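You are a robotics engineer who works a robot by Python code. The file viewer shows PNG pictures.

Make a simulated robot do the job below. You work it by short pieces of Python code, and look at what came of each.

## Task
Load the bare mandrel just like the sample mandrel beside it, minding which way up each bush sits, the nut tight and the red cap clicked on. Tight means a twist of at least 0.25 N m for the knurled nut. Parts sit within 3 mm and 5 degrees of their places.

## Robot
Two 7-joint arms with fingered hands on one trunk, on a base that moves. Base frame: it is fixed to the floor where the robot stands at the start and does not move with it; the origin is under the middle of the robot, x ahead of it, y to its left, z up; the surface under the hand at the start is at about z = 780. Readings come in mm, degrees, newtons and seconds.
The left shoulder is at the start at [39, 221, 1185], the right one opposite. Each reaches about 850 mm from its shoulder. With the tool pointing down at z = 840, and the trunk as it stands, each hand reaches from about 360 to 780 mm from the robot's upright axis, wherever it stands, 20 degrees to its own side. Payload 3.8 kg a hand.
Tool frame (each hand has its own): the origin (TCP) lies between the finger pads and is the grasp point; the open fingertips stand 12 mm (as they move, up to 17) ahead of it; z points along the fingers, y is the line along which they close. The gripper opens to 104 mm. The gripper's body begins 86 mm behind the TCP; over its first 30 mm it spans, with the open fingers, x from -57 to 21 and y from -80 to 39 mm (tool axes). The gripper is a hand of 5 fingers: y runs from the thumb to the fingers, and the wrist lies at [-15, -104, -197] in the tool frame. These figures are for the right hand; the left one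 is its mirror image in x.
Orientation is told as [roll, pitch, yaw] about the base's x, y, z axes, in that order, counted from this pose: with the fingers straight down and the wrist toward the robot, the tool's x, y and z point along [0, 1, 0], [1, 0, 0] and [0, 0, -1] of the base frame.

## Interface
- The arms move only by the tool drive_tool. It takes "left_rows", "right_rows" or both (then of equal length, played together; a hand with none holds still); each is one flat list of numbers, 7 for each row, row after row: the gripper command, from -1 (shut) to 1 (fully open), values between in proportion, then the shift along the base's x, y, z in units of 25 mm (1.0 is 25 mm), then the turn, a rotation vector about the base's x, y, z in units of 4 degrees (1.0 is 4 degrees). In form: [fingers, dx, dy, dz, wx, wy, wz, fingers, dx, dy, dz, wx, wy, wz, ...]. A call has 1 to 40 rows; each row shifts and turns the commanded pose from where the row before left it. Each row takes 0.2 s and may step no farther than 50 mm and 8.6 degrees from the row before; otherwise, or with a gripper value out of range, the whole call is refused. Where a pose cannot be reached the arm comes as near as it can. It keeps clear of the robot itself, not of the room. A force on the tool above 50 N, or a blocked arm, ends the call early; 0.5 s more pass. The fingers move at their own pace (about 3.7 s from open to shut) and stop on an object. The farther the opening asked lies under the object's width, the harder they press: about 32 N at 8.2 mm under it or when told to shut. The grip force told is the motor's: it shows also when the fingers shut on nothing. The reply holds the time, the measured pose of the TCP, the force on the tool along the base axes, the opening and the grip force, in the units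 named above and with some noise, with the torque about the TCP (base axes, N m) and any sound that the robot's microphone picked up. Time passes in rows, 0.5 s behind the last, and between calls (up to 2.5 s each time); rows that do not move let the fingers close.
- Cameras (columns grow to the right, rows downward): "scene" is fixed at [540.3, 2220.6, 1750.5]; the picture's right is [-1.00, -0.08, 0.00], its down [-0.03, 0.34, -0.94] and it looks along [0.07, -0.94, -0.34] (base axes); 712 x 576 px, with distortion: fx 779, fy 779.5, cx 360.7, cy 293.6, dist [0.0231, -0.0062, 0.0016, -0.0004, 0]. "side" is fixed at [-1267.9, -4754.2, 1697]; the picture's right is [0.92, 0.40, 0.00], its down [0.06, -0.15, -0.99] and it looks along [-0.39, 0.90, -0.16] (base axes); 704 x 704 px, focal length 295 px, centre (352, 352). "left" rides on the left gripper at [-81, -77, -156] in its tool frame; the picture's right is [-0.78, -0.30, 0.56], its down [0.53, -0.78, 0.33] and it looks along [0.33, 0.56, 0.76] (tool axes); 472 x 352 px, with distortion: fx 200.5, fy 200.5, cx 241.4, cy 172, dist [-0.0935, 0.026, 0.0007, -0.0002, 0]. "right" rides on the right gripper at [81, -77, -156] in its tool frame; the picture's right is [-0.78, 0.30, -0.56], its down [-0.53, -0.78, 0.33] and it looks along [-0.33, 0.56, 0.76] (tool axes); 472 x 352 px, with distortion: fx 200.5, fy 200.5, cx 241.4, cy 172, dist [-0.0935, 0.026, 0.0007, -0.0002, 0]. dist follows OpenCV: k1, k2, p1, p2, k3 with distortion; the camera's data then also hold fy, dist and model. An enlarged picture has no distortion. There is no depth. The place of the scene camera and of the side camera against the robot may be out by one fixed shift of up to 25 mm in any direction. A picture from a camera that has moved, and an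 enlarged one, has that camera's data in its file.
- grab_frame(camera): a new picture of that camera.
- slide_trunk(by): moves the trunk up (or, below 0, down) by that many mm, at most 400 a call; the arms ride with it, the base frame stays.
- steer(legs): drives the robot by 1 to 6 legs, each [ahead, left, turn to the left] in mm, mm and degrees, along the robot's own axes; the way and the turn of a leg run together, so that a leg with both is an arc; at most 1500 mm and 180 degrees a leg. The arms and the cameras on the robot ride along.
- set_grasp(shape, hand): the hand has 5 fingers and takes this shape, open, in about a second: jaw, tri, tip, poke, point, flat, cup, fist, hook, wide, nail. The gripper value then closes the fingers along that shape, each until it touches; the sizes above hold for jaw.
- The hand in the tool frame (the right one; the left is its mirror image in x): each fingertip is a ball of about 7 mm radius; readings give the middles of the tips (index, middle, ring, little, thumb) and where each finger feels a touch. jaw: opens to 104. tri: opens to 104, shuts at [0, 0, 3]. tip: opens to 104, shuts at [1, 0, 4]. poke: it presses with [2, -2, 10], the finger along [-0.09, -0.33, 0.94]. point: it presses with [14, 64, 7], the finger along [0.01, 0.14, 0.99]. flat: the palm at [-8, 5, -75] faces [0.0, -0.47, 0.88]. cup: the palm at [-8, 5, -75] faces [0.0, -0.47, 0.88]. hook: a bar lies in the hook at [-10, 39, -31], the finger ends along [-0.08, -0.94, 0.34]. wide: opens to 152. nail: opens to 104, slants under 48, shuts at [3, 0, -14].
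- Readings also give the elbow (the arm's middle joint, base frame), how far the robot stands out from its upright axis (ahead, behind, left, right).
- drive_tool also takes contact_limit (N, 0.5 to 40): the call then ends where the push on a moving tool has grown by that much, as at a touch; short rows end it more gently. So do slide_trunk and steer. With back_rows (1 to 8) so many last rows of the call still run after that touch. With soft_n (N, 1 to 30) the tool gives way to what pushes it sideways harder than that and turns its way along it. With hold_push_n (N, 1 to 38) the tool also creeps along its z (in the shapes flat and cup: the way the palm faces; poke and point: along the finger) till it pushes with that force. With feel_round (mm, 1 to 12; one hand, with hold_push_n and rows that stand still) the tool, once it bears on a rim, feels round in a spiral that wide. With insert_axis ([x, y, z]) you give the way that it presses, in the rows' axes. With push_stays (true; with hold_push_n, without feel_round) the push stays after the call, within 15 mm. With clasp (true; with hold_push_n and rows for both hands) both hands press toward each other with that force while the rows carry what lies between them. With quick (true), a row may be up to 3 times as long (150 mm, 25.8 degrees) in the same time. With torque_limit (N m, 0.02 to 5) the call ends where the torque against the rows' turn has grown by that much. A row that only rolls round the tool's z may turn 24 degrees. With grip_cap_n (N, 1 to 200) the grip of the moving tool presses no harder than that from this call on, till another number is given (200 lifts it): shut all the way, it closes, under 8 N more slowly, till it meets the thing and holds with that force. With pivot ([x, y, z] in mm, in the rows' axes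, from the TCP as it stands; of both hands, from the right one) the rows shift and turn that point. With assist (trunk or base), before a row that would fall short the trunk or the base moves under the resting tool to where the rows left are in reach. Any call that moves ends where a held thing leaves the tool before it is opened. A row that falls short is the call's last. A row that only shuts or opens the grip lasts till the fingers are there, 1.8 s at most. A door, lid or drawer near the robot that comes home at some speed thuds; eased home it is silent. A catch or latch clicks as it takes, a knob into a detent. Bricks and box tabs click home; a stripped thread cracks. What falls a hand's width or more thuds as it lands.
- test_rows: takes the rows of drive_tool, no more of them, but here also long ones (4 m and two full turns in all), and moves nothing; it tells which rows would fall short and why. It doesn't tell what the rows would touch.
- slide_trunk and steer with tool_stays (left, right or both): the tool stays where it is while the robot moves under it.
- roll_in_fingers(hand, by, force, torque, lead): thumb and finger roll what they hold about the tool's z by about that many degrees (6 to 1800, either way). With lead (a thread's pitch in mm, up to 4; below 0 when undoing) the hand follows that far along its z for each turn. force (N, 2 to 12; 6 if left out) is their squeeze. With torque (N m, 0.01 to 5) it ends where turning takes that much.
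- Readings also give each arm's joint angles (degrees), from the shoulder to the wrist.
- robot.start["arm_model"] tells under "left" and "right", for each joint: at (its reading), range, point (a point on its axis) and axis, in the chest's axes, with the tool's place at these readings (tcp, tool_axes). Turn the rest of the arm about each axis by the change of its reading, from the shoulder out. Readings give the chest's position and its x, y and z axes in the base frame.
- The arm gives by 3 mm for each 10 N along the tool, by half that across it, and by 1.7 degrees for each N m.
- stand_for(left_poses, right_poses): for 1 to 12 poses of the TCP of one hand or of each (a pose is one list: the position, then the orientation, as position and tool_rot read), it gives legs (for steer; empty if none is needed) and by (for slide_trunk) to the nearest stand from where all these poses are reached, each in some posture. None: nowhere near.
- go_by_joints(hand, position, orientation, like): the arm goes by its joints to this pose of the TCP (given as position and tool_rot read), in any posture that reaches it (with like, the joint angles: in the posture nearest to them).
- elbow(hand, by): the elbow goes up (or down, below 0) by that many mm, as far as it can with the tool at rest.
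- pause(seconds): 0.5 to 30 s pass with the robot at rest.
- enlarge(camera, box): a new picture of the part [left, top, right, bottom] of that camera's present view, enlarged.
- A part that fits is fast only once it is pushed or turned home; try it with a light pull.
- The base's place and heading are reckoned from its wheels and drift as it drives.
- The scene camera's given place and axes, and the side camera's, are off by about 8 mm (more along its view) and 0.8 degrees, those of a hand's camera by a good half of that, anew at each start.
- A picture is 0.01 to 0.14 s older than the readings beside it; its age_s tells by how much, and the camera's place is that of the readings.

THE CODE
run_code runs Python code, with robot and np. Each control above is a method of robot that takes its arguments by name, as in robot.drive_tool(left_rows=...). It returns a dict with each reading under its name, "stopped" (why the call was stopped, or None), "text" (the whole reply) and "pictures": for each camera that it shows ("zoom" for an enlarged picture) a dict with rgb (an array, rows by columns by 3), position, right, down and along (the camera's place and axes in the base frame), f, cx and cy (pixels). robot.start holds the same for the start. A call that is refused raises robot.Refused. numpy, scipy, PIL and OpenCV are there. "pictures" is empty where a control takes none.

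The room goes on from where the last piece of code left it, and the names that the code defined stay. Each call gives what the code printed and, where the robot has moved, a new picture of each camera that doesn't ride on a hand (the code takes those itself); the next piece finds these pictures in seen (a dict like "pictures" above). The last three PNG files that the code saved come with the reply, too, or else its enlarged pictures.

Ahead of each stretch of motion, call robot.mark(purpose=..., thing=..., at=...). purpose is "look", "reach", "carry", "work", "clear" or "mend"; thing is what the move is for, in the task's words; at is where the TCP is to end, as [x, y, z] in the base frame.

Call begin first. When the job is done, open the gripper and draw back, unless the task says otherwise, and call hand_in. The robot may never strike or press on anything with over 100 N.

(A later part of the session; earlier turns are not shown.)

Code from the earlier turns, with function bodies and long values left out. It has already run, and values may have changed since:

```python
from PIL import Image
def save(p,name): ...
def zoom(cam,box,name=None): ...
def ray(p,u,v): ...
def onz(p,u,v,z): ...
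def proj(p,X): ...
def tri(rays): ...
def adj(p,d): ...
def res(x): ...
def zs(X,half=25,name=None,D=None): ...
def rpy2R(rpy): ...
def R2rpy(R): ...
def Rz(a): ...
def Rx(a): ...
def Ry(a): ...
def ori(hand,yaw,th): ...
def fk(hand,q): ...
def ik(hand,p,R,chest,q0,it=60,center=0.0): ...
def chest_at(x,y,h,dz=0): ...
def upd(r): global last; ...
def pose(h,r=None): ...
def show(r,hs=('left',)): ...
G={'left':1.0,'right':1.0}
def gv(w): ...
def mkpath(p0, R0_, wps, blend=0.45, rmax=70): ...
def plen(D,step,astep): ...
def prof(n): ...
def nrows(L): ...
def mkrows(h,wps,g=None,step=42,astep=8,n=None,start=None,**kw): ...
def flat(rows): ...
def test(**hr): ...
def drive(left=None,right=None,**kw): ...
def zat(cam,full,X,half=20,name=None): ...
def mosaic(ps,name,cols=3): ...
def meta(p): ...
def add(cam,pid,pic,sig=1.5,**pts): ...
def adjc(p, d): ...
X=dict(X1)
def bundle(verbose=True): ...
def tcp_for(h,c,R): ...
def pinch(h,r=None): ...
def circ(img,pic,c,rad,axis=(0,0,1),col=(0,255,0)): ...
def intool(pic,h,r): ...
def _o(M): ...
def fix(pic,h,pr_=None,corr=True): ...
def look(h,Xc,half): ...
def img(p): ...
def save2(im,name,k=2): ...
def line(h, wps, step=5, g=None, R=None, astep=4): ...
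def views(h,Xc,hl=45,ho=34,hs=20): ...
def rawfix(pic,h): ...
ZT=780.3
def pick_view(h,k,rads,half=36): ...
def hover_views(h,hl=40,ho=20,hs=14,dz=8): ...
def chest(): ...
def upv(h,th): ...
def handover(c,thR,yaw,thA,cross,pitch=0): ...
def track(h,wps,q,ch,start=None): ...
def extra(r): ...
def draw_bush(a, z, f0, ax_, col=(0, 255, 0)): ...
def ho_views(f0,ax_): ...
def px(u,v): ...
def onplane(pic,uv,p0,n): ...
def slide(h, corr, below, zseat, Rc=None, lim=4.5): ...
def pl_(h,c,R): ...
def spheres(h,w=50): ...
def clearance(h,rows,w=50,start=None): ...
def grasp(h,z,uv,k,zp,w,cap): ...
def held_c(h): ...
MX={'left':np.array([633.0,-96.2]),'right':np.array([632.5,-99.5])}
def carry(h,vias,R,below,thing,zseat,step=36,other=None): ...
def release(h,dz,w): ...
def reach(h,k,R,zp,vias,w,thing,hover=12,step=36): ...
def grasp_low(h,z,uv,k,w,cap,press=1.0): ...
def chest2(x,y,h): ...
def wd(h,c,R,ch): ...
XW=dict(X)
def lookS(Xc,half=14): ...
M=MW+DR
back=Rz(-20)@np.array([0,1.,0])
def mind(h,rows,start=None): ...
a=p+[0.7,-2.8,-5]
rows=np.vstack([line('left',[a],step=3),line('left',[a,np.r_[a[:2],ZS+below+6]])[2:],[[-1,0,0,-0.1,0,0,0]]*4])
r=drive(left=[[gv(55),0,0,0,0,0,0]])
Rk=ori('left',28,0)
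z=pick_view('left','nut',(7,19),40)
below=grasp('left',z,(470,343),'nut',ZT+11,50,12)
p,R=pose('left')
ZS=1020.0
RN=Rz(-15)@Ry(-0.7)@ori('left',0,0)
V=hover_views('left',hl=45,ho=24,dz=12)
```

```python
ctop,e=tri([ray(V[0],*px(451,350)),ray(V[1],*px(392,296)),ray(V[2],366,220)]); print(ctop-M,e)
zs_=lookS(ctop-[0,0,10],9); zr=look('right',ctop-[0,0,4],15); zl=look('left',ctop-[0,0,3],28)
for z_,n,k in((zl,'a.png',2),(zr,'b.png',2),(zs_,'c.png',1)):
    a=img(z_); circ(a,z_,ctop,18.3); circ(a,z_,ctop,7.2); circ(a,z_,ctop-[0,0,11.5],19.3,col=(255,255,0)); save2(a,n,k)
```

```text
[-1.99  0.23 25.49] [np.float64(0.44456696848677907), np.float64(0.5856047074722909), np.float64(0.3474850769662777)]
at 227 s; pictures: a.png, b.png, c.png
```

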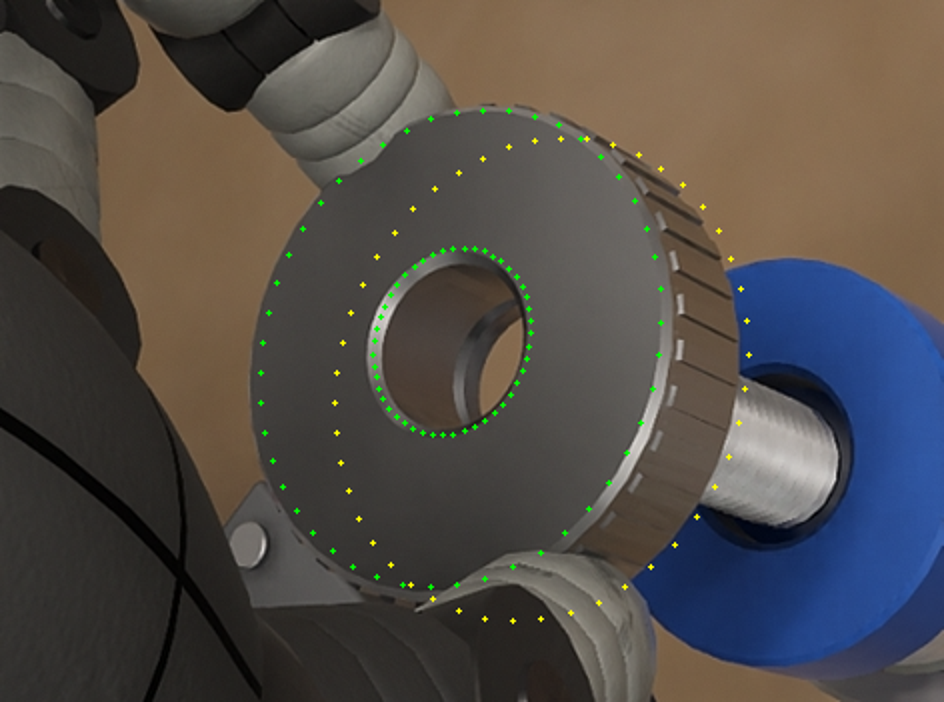

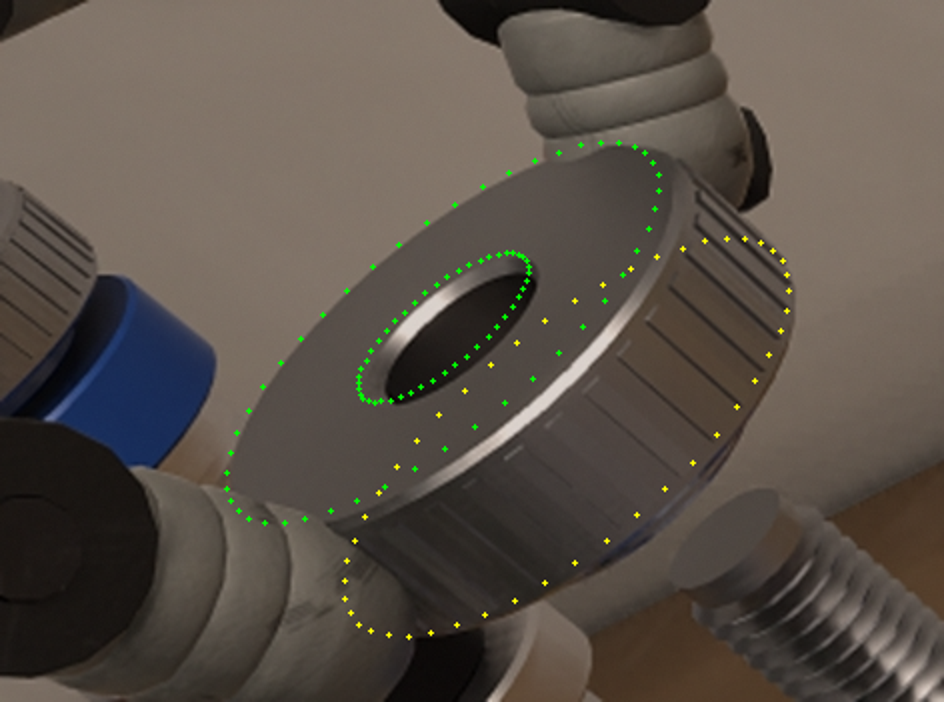

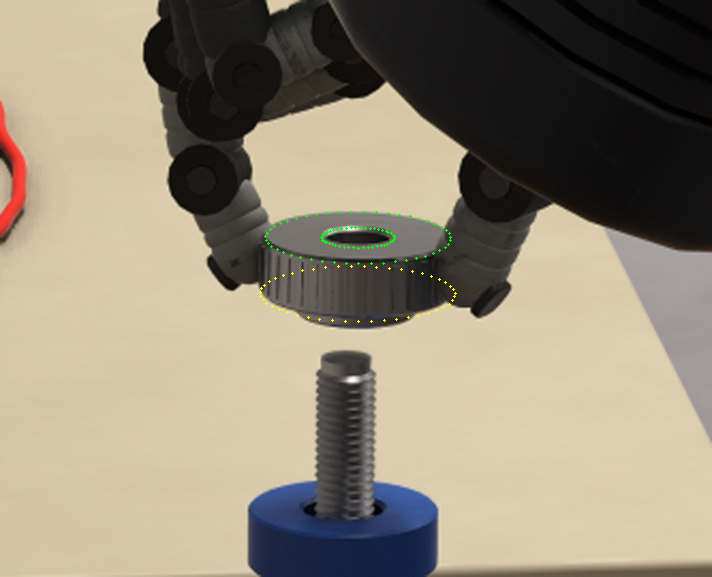

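```python
p,R=pose('left'); a=p+[1.9,-0.1,-5]; Rn=Rx(-1.0)@Ry(0.9)@R
rows=np.vstack([line('left',[a],step=3,R=Rn),[[-1,0,0,-2/25,0,0,0]]*14])
r=drive(left=rows,contact_limit=3.5); show(r); print('sunk',p[2]-pose('left')[0][2]-9.7)
def nutviews():
    zl=look('left',M,36); zr=look('right',M-[0,0,8],22); zs_=lookS(M-[0,0,8],12)
    im=np.zeros((704,472+712,3),np.uint8)
    im[:351,:472]=img(zl)[:351,:472]; im[352:703,:472]=img(zr)[:351,:472]; im[:576,472:]=img(zs_)[:576,:712]
    Image.fromarray(im).save('v.png'); return zl,zr,zs_
V=nutviews()
```

```text
t 228.5 stopped: stopped in row 7 (left hand): the force on the tool changed by as much as was asked; the commanded pose now lies on the row's line, as far along as the tool got
left pos [633.2, -93.8, 1064.6] rot [-1.0, 0.0, -14.9] F [-1.2, 0.3, -1.1] M [0.02, 0.02, 0.01] w 30.4 gf 11.5
   tips [[0.3, 22.2, 4.1], [9.0, -3.0, -57.9], [24.6, -5.1, -65.0], [37.3, -5.6, -70.0], [-0.3, -23.6, 2.9]] q [-47.8, 145.7, 85.0, 114.0, 82.1, -86.8, 85.0] elbow [563.9, 278.8, 1240.1]
   left_touch : [[-2.1, 18.5, 3.9], None, None, None, [0.3, -18.7, 2.5]]
   left joints allow a turn about the tool's z of : [120.0, 0.0]
   stopped in row 7 (left hand) : the force on the tool changed by as much as was asked; the commanded pose now lies on the row's line, as far along as the tool got
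sunk 2.3000000000000007
at 229 s; pictures: scene, side, v.png
```

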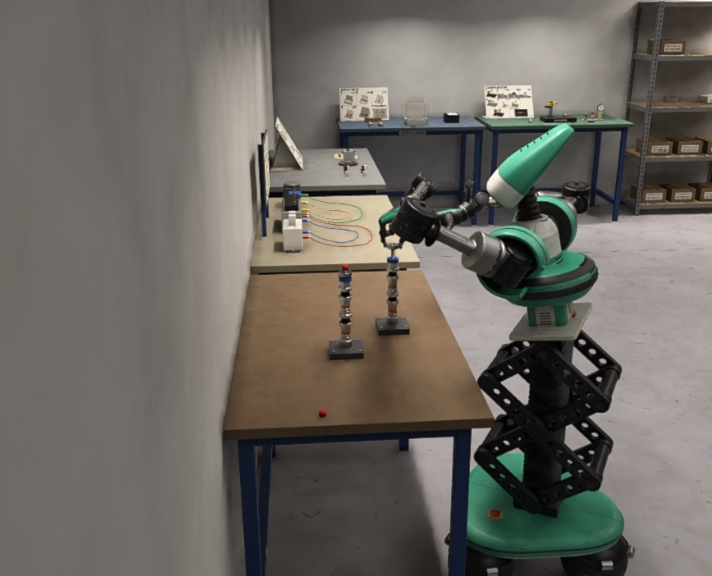

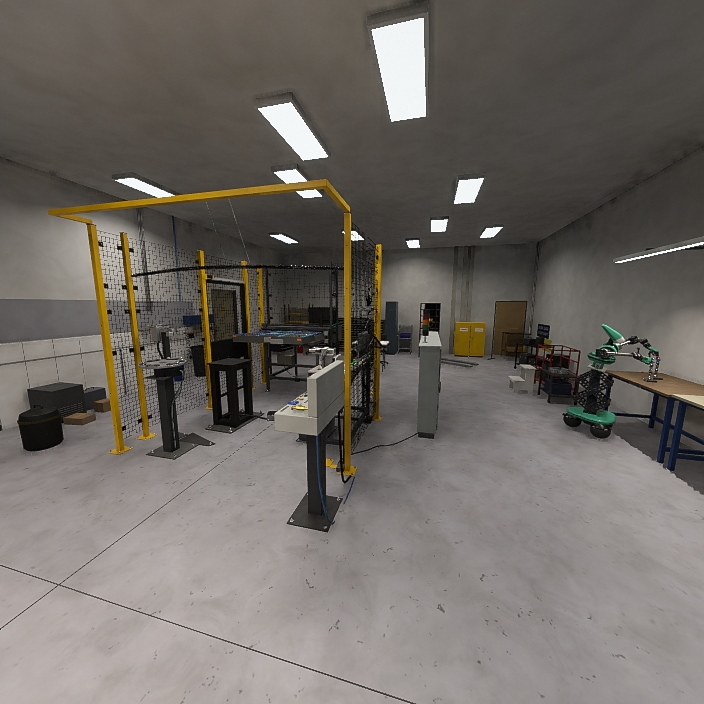

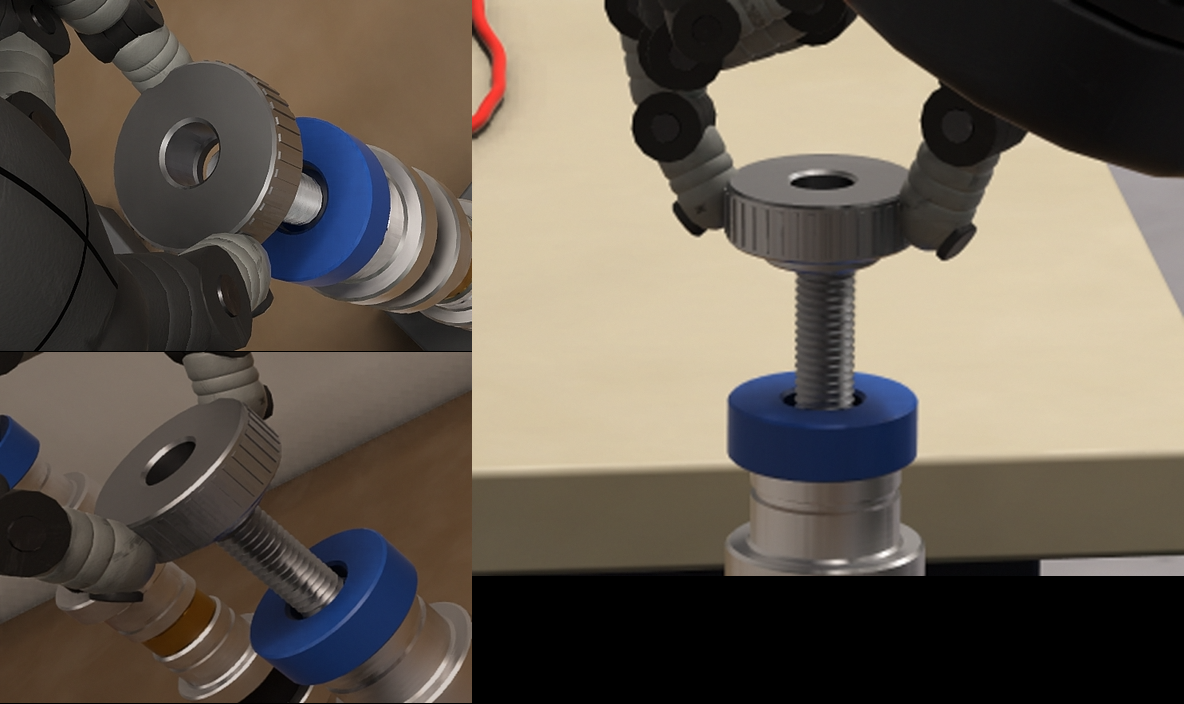

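```python
p0_=p.copy()
rows=np.vstack([[[-1,-1.4/25,0,-0.3/25,0,0,0]],[[-1,0,0,-1.5/25,0,0,0]]*16])
r=drive(left=rows,contact_limit=4.5); show(r); print('sunk',p0_[2]-pose('left')[0][2]-9.7)
V=nutviews()
```

```text
t 232.6 stopped: stopped in row 17 (left hand): the force on the tool changed by as much as was asked; the commanded pose now lies on the row's line, as far along as the tool got
left pos [631.7, -92.5, 1045.2] rot [-1.0, -0.1, -15.0] F [-0.8, -3.1, -0.4] M [-0.02, 0.0, -0.02] w 30.4 gf 12.4
   tips [[0.0, 22.6, 4.8], [9.0, -3.0, -57.9], [24.6, -5.1, -65.0], [37.3, -5.6, -70.0], [-0.6, -23.9, 2.8]] q [-48.7, 145.1, 82.9, 116.3, 80.1, -85.0, 87.1] elbow [566.0, 281.9, 1235.5]
   left_touch : [[-1.5, 17.9, 3.9], None, None, None, [-0.1, -19.3, 3.0]]
   left joints allow a turn about the tool's z of : [120.0, 0.0]
   stopped in row 17 (left hand) : the force on the tool changed by as much as was asked; the commanded pose now lies on the row's line, as far along as the tool got
sunk 21.699999999999864
at 233 s; pictures: scene, side, v.png
```

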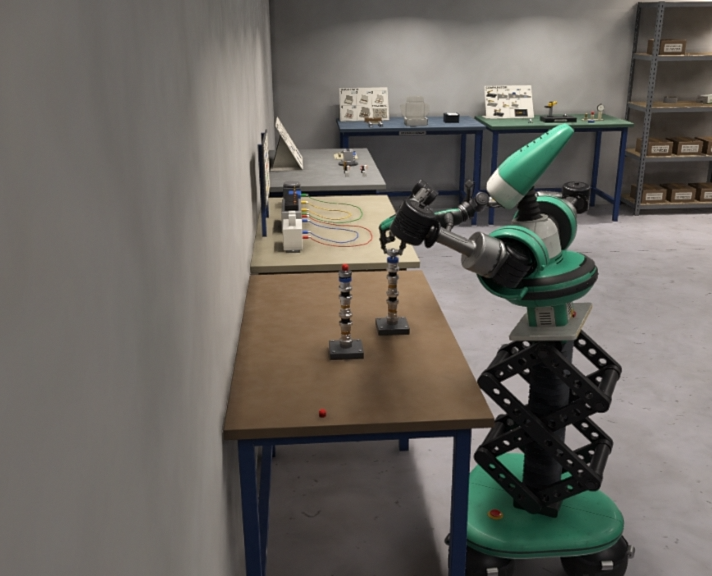

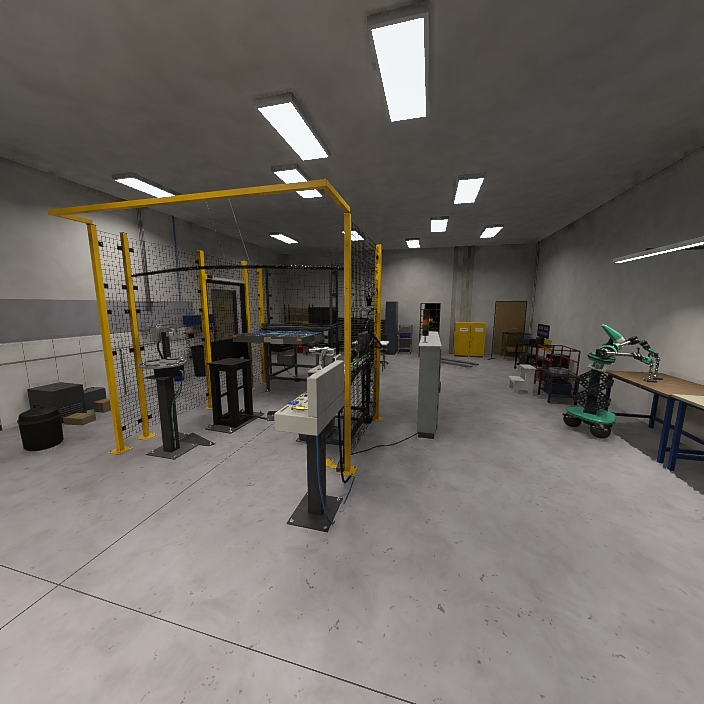

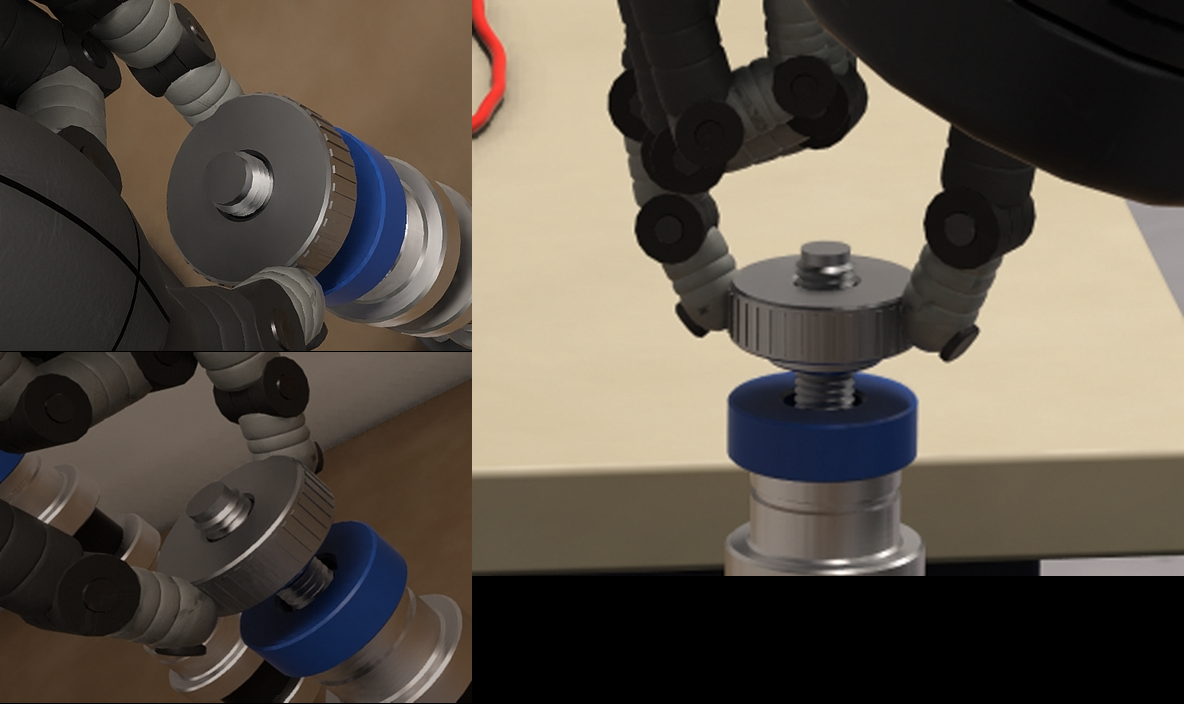

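```python
rows=np.vstack([[[-1,-0.2/25,-1.2/25,-0.3/25,0,0,0]],[[-1,0,0,-1.5/25,0,0,0]]*8])
r=drive(left=rows,contact_limit=5); show(r); print('sunk',p0_[2]-pose('left')[0][2]-9.7)
V=nutviews()
```

```text
t 233.9 stopped: stopped in row 4 (left hand): the force on the tool changed by as much as was asked; the commanded pose now lies on the row's line, as far along as the tool got
left pos [631.9, -93.8, 1044.5] rot [-1.0, -0.1, -14.9] F [-0.2, 1.3, 1.4] M [0.02, -0.02, 0.0] w 30.4 gf 12.3
   tips [[-0.3, 22.5, 4.3], [9.0, -3.0, -57.9], [24.6, -5.1, -65.0], [37.3, -5.6, -70.0], [0.3, -24.5, 2.6]] q [-48.7, 145.4, 82.8, 116.1, 80.1, -84.9, 87.2] elbow [566.5, 277.9, 1236.2]
   left_touch : [[-1.0, 18.1, 3.8], None, None, None, [1.7, -18.8, 2.6]]
   left joints allow a turn about the tool's z of : [120.0, 0.0]
   stopped in row 4 (left hand) : the force on the tool changed by as much as was asked; the commanded pose now lies on the row's line, as far along as the tool got
sunk 22.39999999999991
at 234 s; pictures: scene, side, v.png
```

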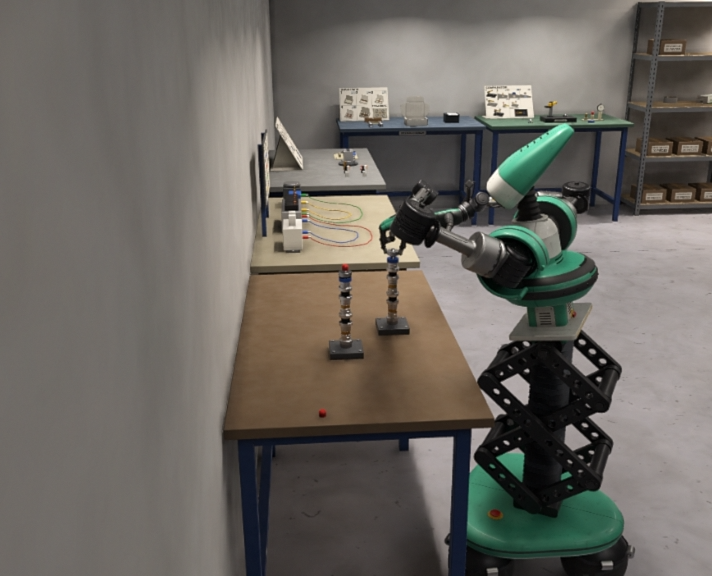

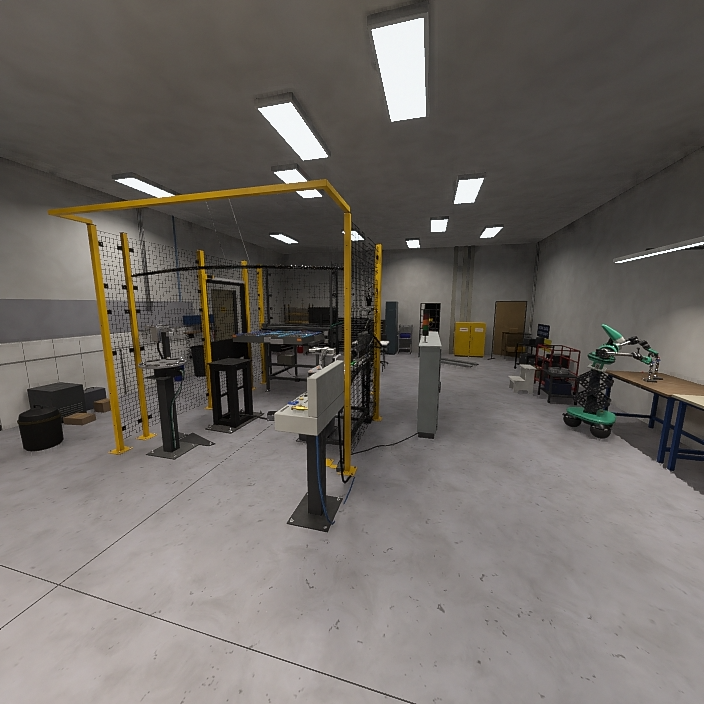

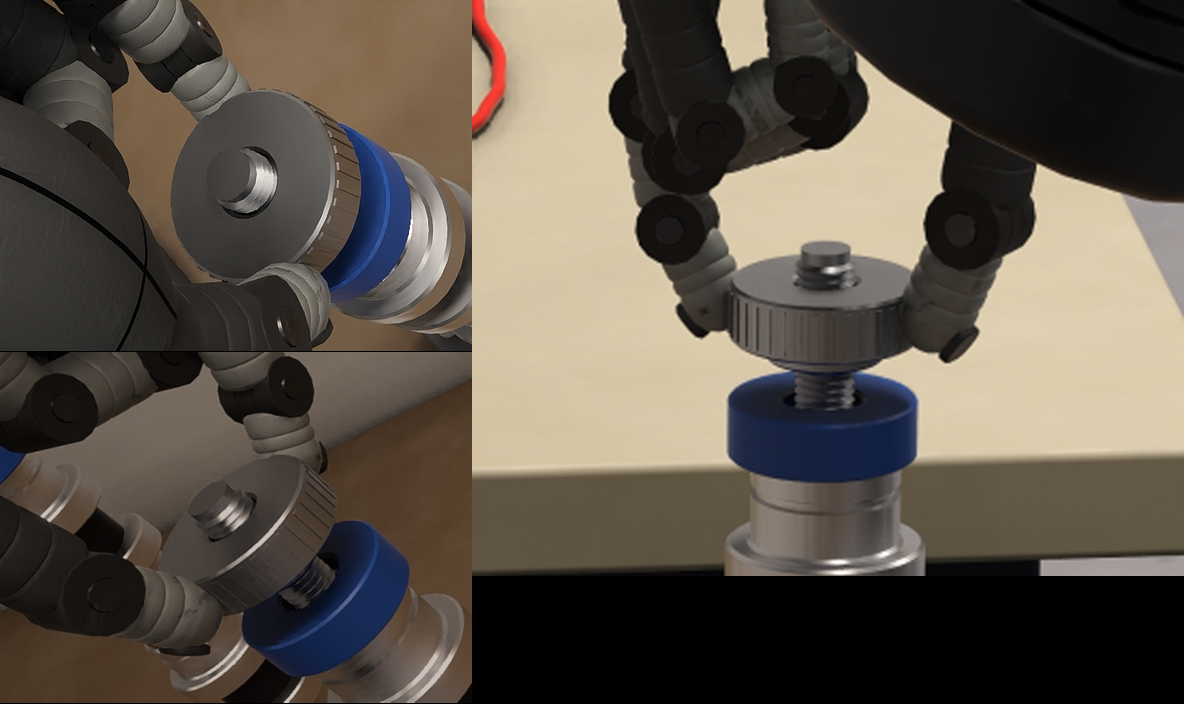

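```python
V0=V
robot.mark(purpose='work',thing='knurled nut',at=[632,-94,1035.5])
r=upd(robot.roll_in_fingers(hand='left',by=360,force=7,torque=0.3,lead=2.0)); show(r); print([l for l in r['text'].split('\n') if not l.startswith(('left_','right_'))])
V=nutviews()
```

```text
t 256.3 stopped: None
left pos [631.1, -93.7, 1041.8] rot [-1.0, 0.0, -15.0] F [-0.1, -1.0, 0.0] M [-0.03, -0.01, 0.0] w 38.3 gf 0.1
   tips [[-0.4, 27.8, 4.7], [8.5, -3.3, -51.3], [24.8, -6.8, -59.1], [36.6, -6.8, -65.5], [0.0, -28.0, 2.6]] q [-48.8, 145.4, 82.6, 116.2, 79.9, -84.7, 87.4] elbow [563.3, 277.6, 1237.8]
   fingers rolled : 357.0
   strokes : 11
['clock: 256.3', 'trunk travel left (down, up): [-190.0, 267.0]', 'robot x, y, heading: [173.9, 37.9, -20.2]', 'stands out: [529.0, 366.0, 421.0, 581.0]', 'chest position: [193.4, 29.2, 1116.1]', 'chest axes: [[0.9218, -0.3401, -0.1859], [0.3462, 0.9382, 0.0001], [0.1743, -0.0644, 0.9826]]', 'fingers rolled: 357.0', 'strokes: 11']
at 256 s; pictures: scene, side, v.png
```

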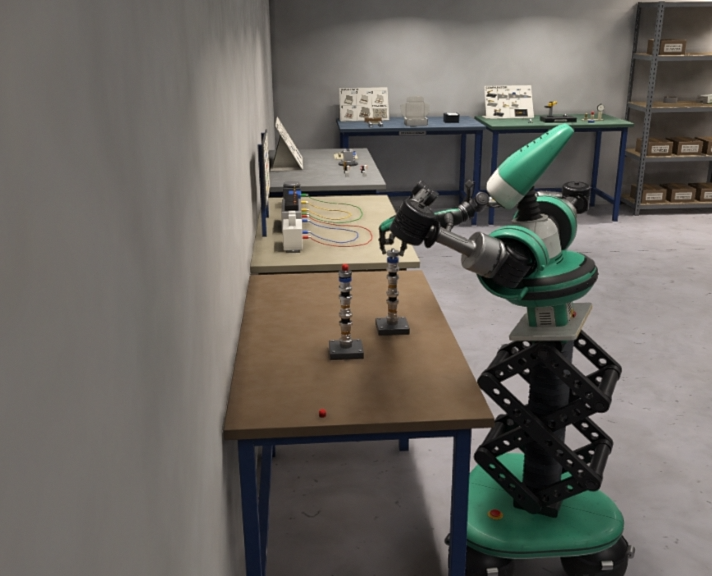

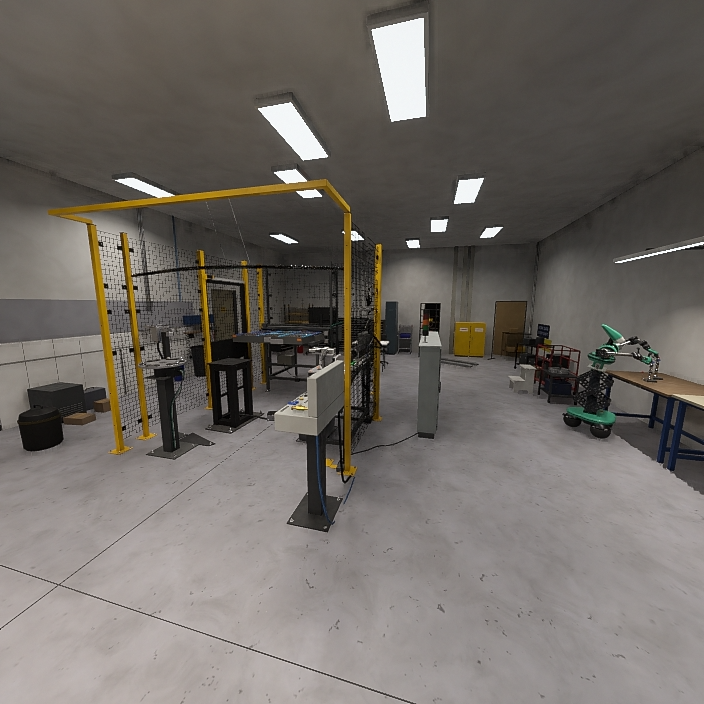

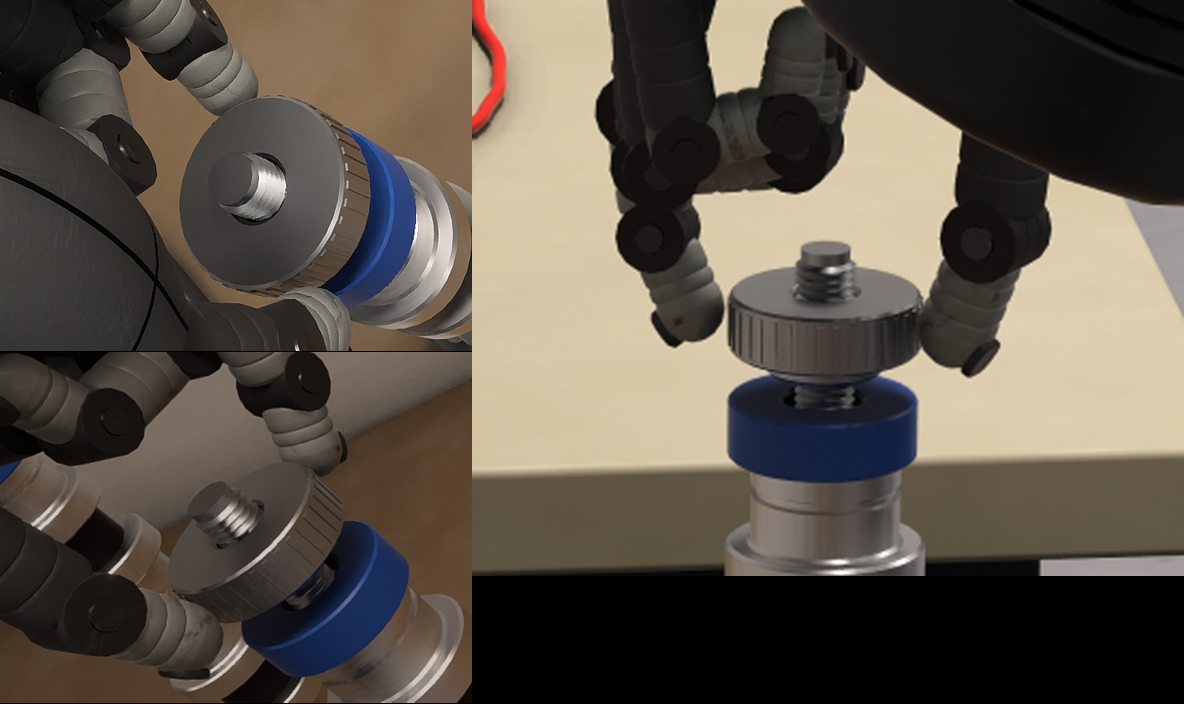

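```python
def other_lines(r): return [l for l in r['text'].split('\n') if not l.startswith(('left_','right_','chest','trunk','robot x','stands'))]
r=upd(robot.roll_in_fingers(hand='left',by=1200,force=8,torque=0.36,lead=2.5)); show(r); print(other_lines(r))
V=nutviews()
```

```text
t 317.9 stopped: None
left pos [631.2, -93.4, 1035.7] rot [-1.0, 0.0, -14.9] F [0.1, -0.4, -0.8] M [0.0, -0.02, -0.02] w 33.0 gf 0.0
   tips [[-10.5, 25.8, 4.1], [8.5, -3.3, -51.3], [24.8, -6.8, -59.1], [37.4, -6.4, -65.8], [9.7, -26.3, 4.4]] q [-49.0, 145.3, 82.0, 116.7, 79.4, -84.3, 87.9] elbow [564.5, 275.0, 1232.9]
   left_mean force : [0.31, 0.17, 0.05]
   right_mean force : [0.11, 0.11, -0.11]
   fingers rolled : 1099.0
   strokes : 30
['clock: 317.9', 'fingers rolled: 1099.0', 'strokes: 30']
at 318 s; pictures: scene, side, v.png
```

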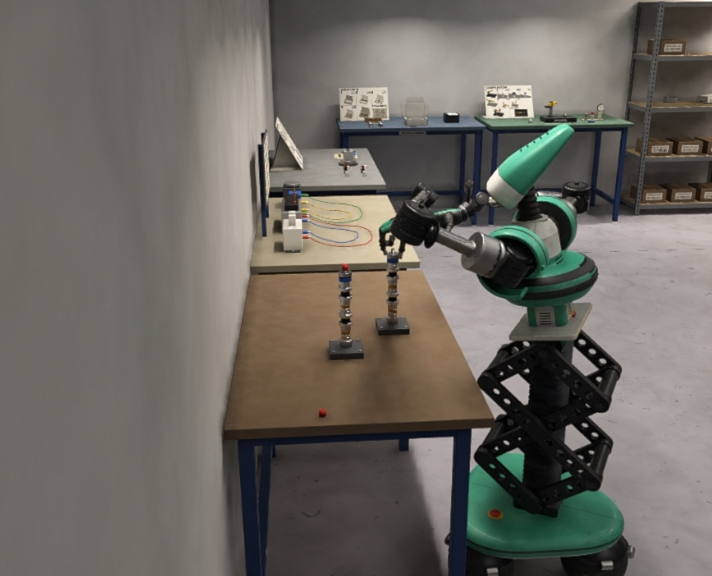

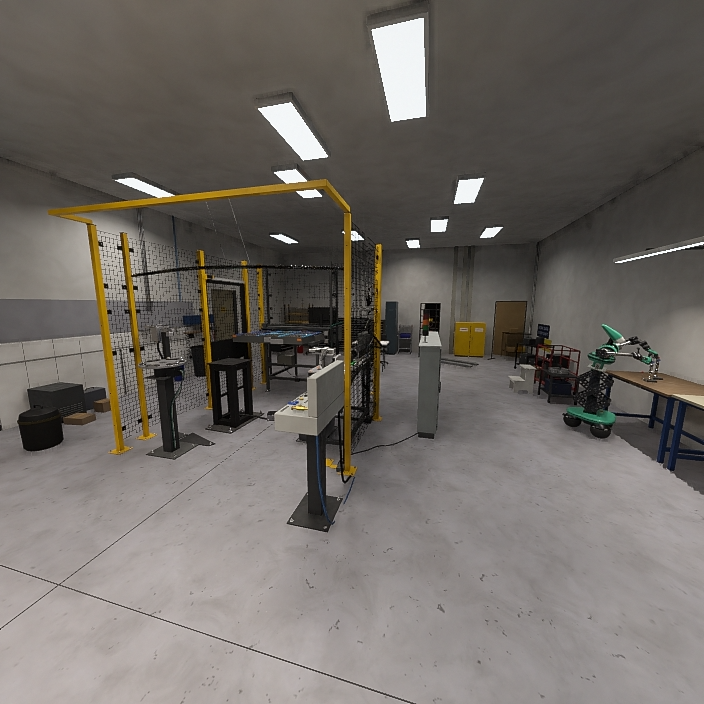

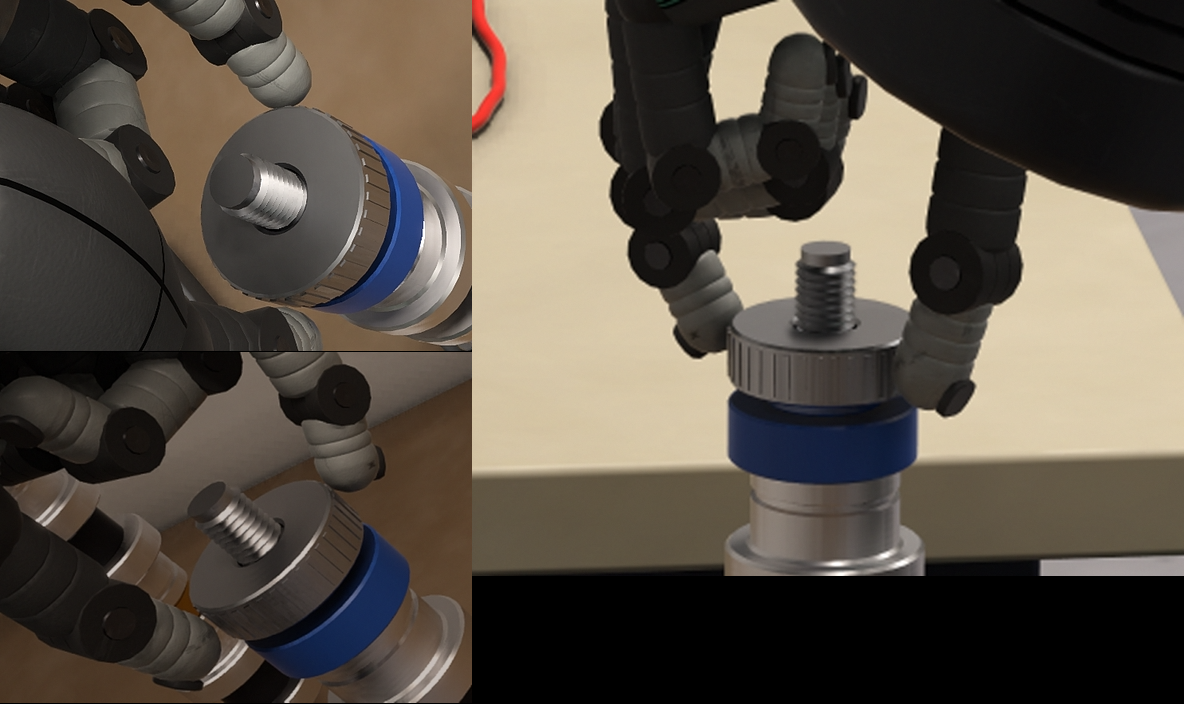

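```python
r=upd(robot.roll_in_fingers(hand='left',by=300,force=10,torque=0.36,lead=1.0)); show(r); print(other_lines(r))
V=nutviews()
```

```text
t 347.2 stopped: None
left pos [618.4, -100.2, 1037.9] rot [-0.2, -1.0, -86.2] F [0.1, 0.0, -0.7] M [-0.01, -0.02, -0.01] w 44.7 gf 0.1
   tips [[0.6, 29.2, 4.6], [8.5, -3.7, -47.2], [25.2, -7.7, -55.7], [37.3, -7.6, -61.7], [-0.1, -30.5, 3.1]] q [-42.9, 136.3, 69.4, 109.7, 120.4, -49.2, -6.9] elbow [549.1, 328.8, 1237.1]
   left_mean force : [-3.34, 0.43, -0.37]
   right_mean force : [0.0, 0.05, -0.12]
   fingers rolled : 300.0
   strokes : 10
['clock: 347.2', 'fingers rolled: 300.0', 'strokes: 10']
at 347 s; pictures: scene, side, v.png
```

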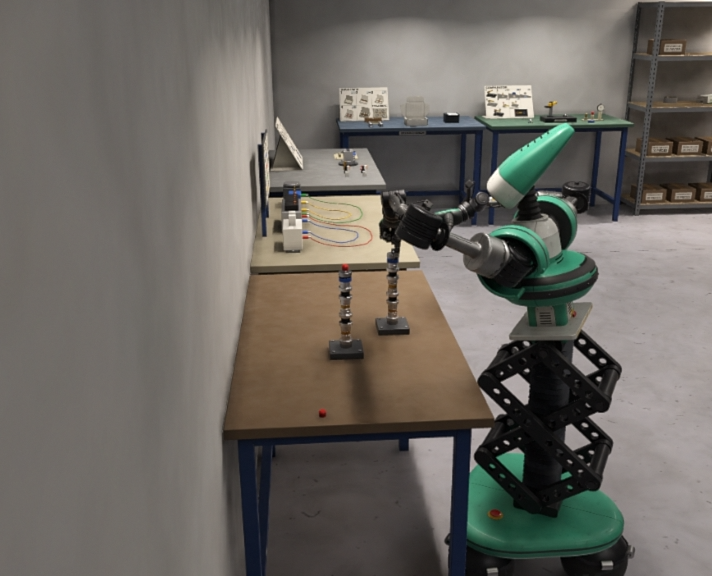

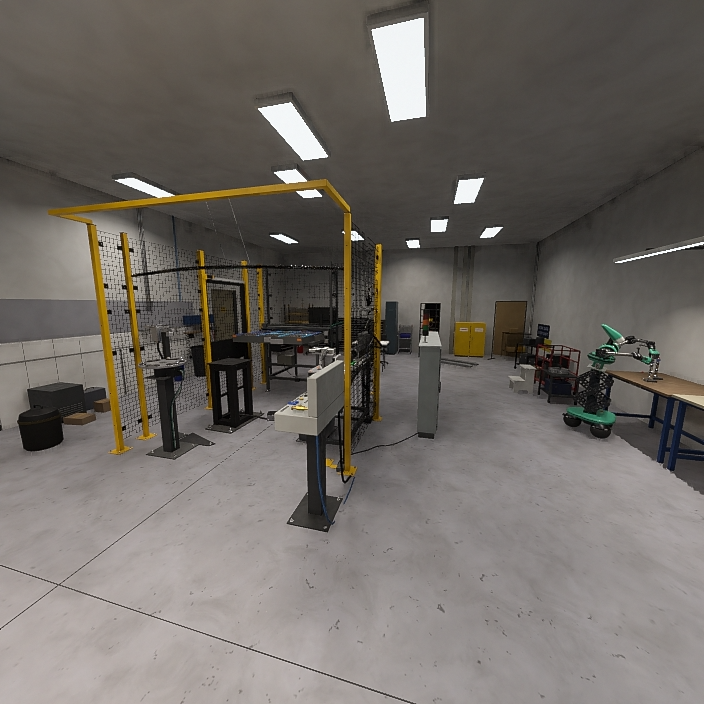

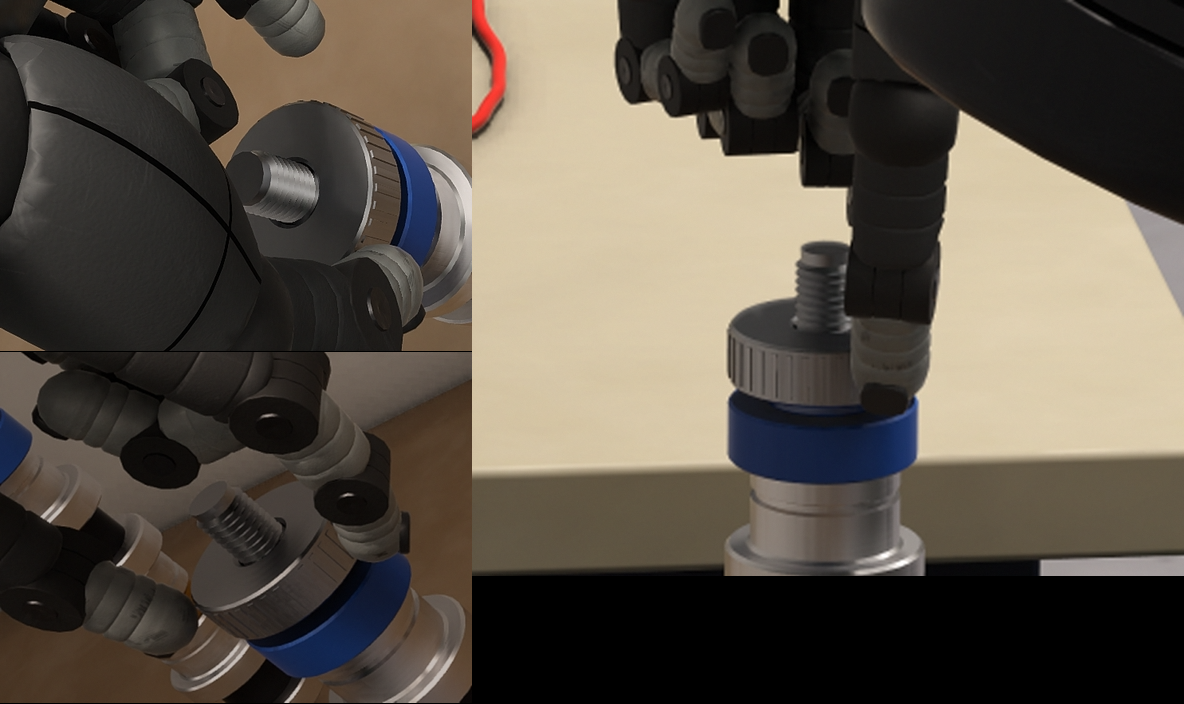

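```python
NC=np.array([631.0,-94.6]); p,R=pose('left'); RT=ori('left',-20,0)
robot.mark(purpose='mend',thing='knurled nut',at=[631,-94.6,1034.5])
rows=mkrows('left',[(p+[0,1,25],R),(np.r_[NC,1078],RT)],step=15,astep=8,g=gv(60))
tx=test(left=rows); print(tx.split('\n')[0]); assert tx.startswith('every')
r=drive(left=rows); show(r)
r=upd(robot.set_grasp(shape='tri',hand='left')); G['left']=1.0; show(r)
```

```text
every row is in reach
t 350.0 stopped: None
left pos [633.2, -95.7, 1081.0] rot [-0.4, 0.0, -19.7] F [0.2, 0.4, -0.1] M [-0.02, 0.0, 0.0] w 57.8 gf 0.1
   tips [[0.5, 36.9, 4.4], [8.5, -3.7, -47.2], [25.2, -7.7, -55.7], [37.3, -7.6, -61.7], [0.3, -37.7, 2.6]] q [-36.8, 146.5, 75.7, 112.7, 89.8, -77.8, 79.3] elbow [538.3, 282.8, 1274.5]
   left joints allow a turn about the tool's z of : [110.0, 0.0]
t 350.9 stopped: None
left pos [633.2, -95.7, 1080.8] rot [-0.3, 0.0, -19.8] F [0.7, -0.1, 0.0] M [0.0, 0.02, -0.01] w 101.3 gf 0.0
   tips [[-9.1, 58.6, 3.0], [8.9, 54.4, 3.9], [25.2, -7.7, -55.7], [37.3, -7.6, -61.7], [0.3, -58.9, 2.0]] q [-36.8, 146.6, 75.6, 112.7, 89.9, -77.8, 79.2] elbow [537.6, 282.2, 1278.1]
at 351 s; pictures: scene, side
```

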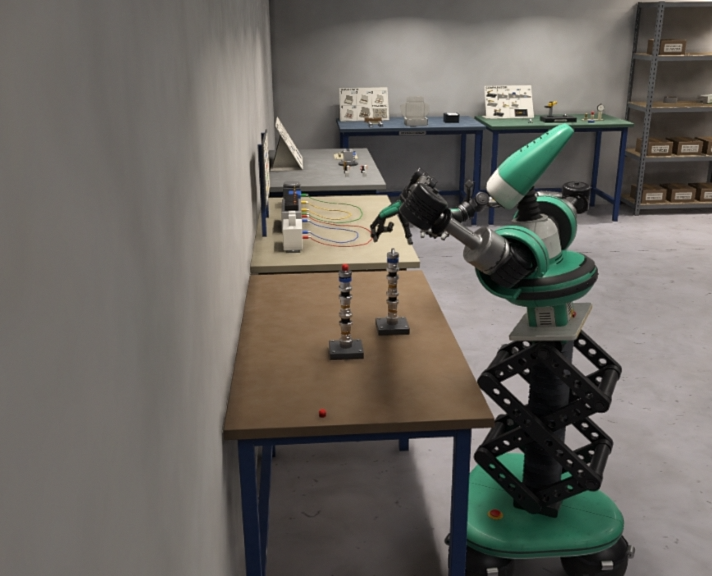

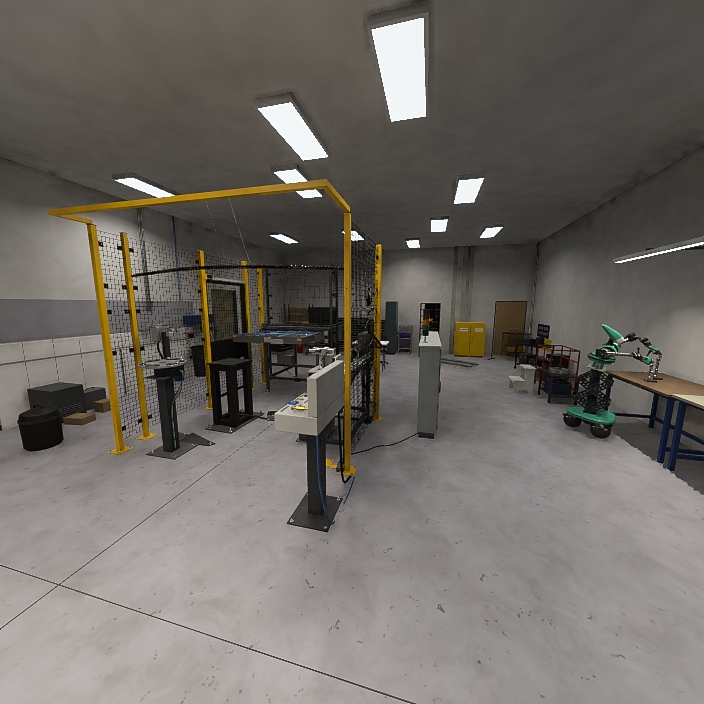

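```python
NC=np.array([631.4,-93.8]); T=np.r_[NC,1034.0]
robot.mark(purpose='reach',thing='knurled nut',at=T.tolist())
r=drive(left=mkrows('left',[(T,RT)],step=8,g=gv(50),n=10)); show(r)
V=nutviews(); print('tip pred px',proj(V[0],np.r_[pose('left')[0][:2],M[2]]))
```

```text
t 353.2 stopped: None
left pos [630.3, -94.4, 1030.7] rot [0.3, 0.0, -20.1] F [-0.1, -0.2, 0.3] M [0.01, -0.02, -0.03] w 49.7 gf 0.2
   tips [[-9.0, 32.8, 3.7], [9.2, 31.6, 4.0], [24.8, -6.6, -54.2], [35.5, -7.7, -60.0], [-0.2, -32.8, 2.3]] q [-39.0, 146.7, 71.3, 117.4, 84.5, -74.1, 84.3] elbow [544.9, 282.9, 1266.2]
   left joints allow a turn about the tool's z of : [110.0, 0.0]
tip pred px [233.47 187.81]
at 353 s; pictures: scene, side, v.png
```

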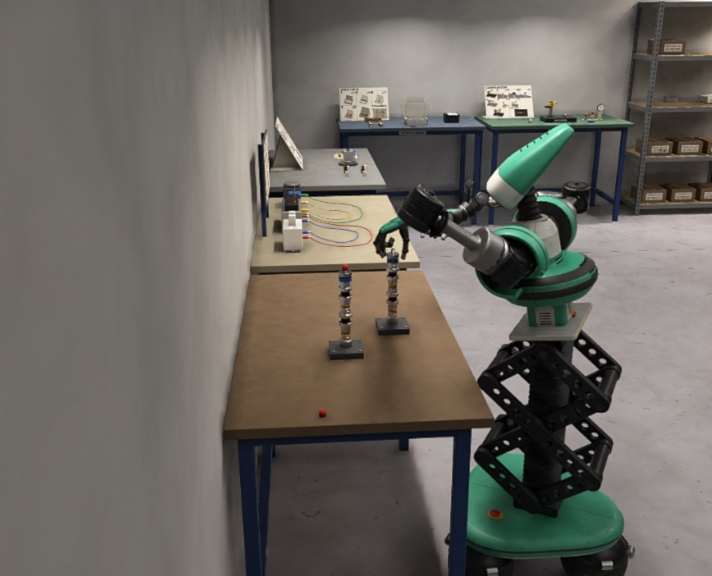

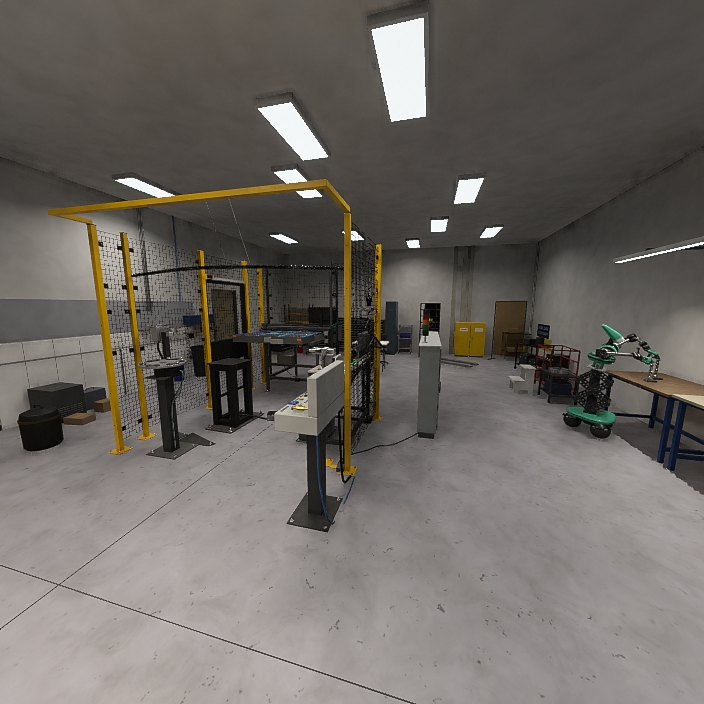

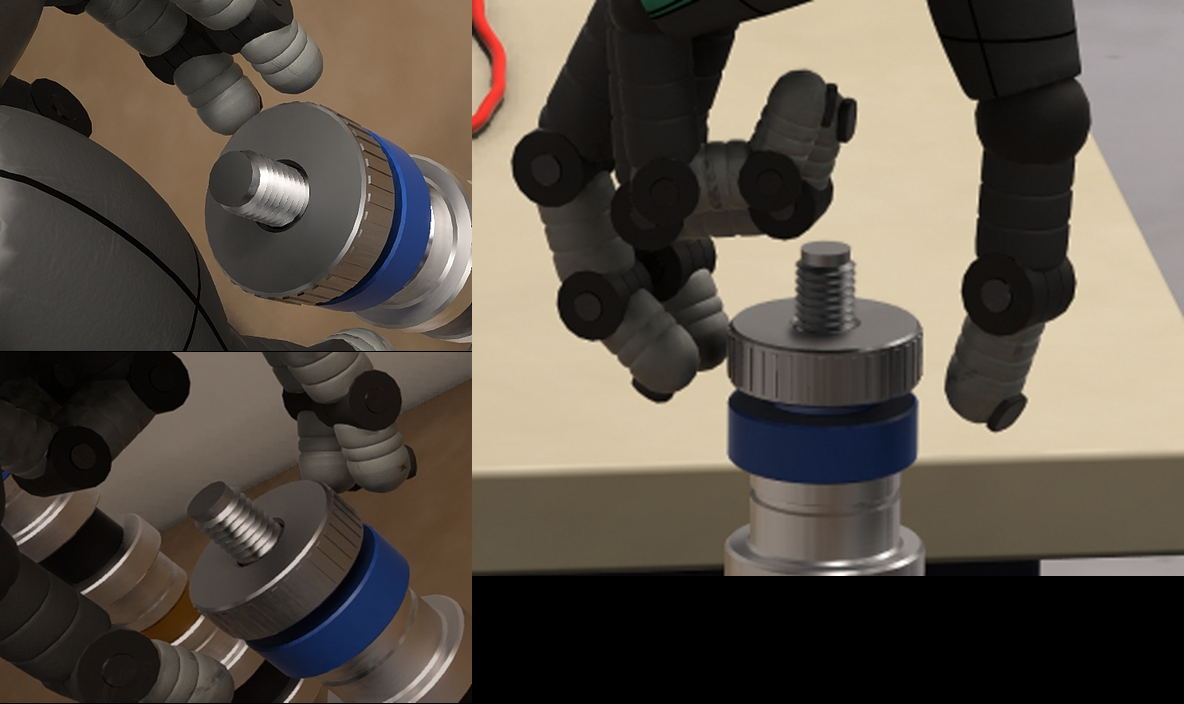

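```python
r=drive(left=[[gv(46),1.3/25,0.2/25,3.2/25,0,0,0],[-1,0,0,0,0,0,0],[-1,0,0,0,0,0,0]],grip_cap_n=28); show(r)
V=nutviews()
```

```text
t 355.8 stopped: None
left pos [630.4, -93.9, 1035.9] rot [0.4, -0.1, -20.3] F [-1.5, -0.2, -0.1] M [-0.01, -0.06, 0.0] w 25.4 gf 28.0
   tips [[-10.3, 22.4, 3.4], [8.8, 21.0, 3.8], [25.7, -5.5, -65.3], [37.7, -5.8, -69.6], [-0.5, -23.2, 2.9]] q [-38.6, 146.4, 71.5, 117.2, 85.1, -74.2, 83.6] elbow [543.7, 283.3, 1270.7]
   left_mean force : [0.09, -0.34, 0.09]
   left_touch : [[-8.4, 19.7, 3.5], [7.4, 17.1, 2.9], None, None, [0.4, -16.7, 2.5]]
   right_mean force : [0.11, -0.14, -0.1]
   left joints allow a turn about the tool's z of : [110.0, 0.0]
at 356 s; pictures: scene, side, v.png
```

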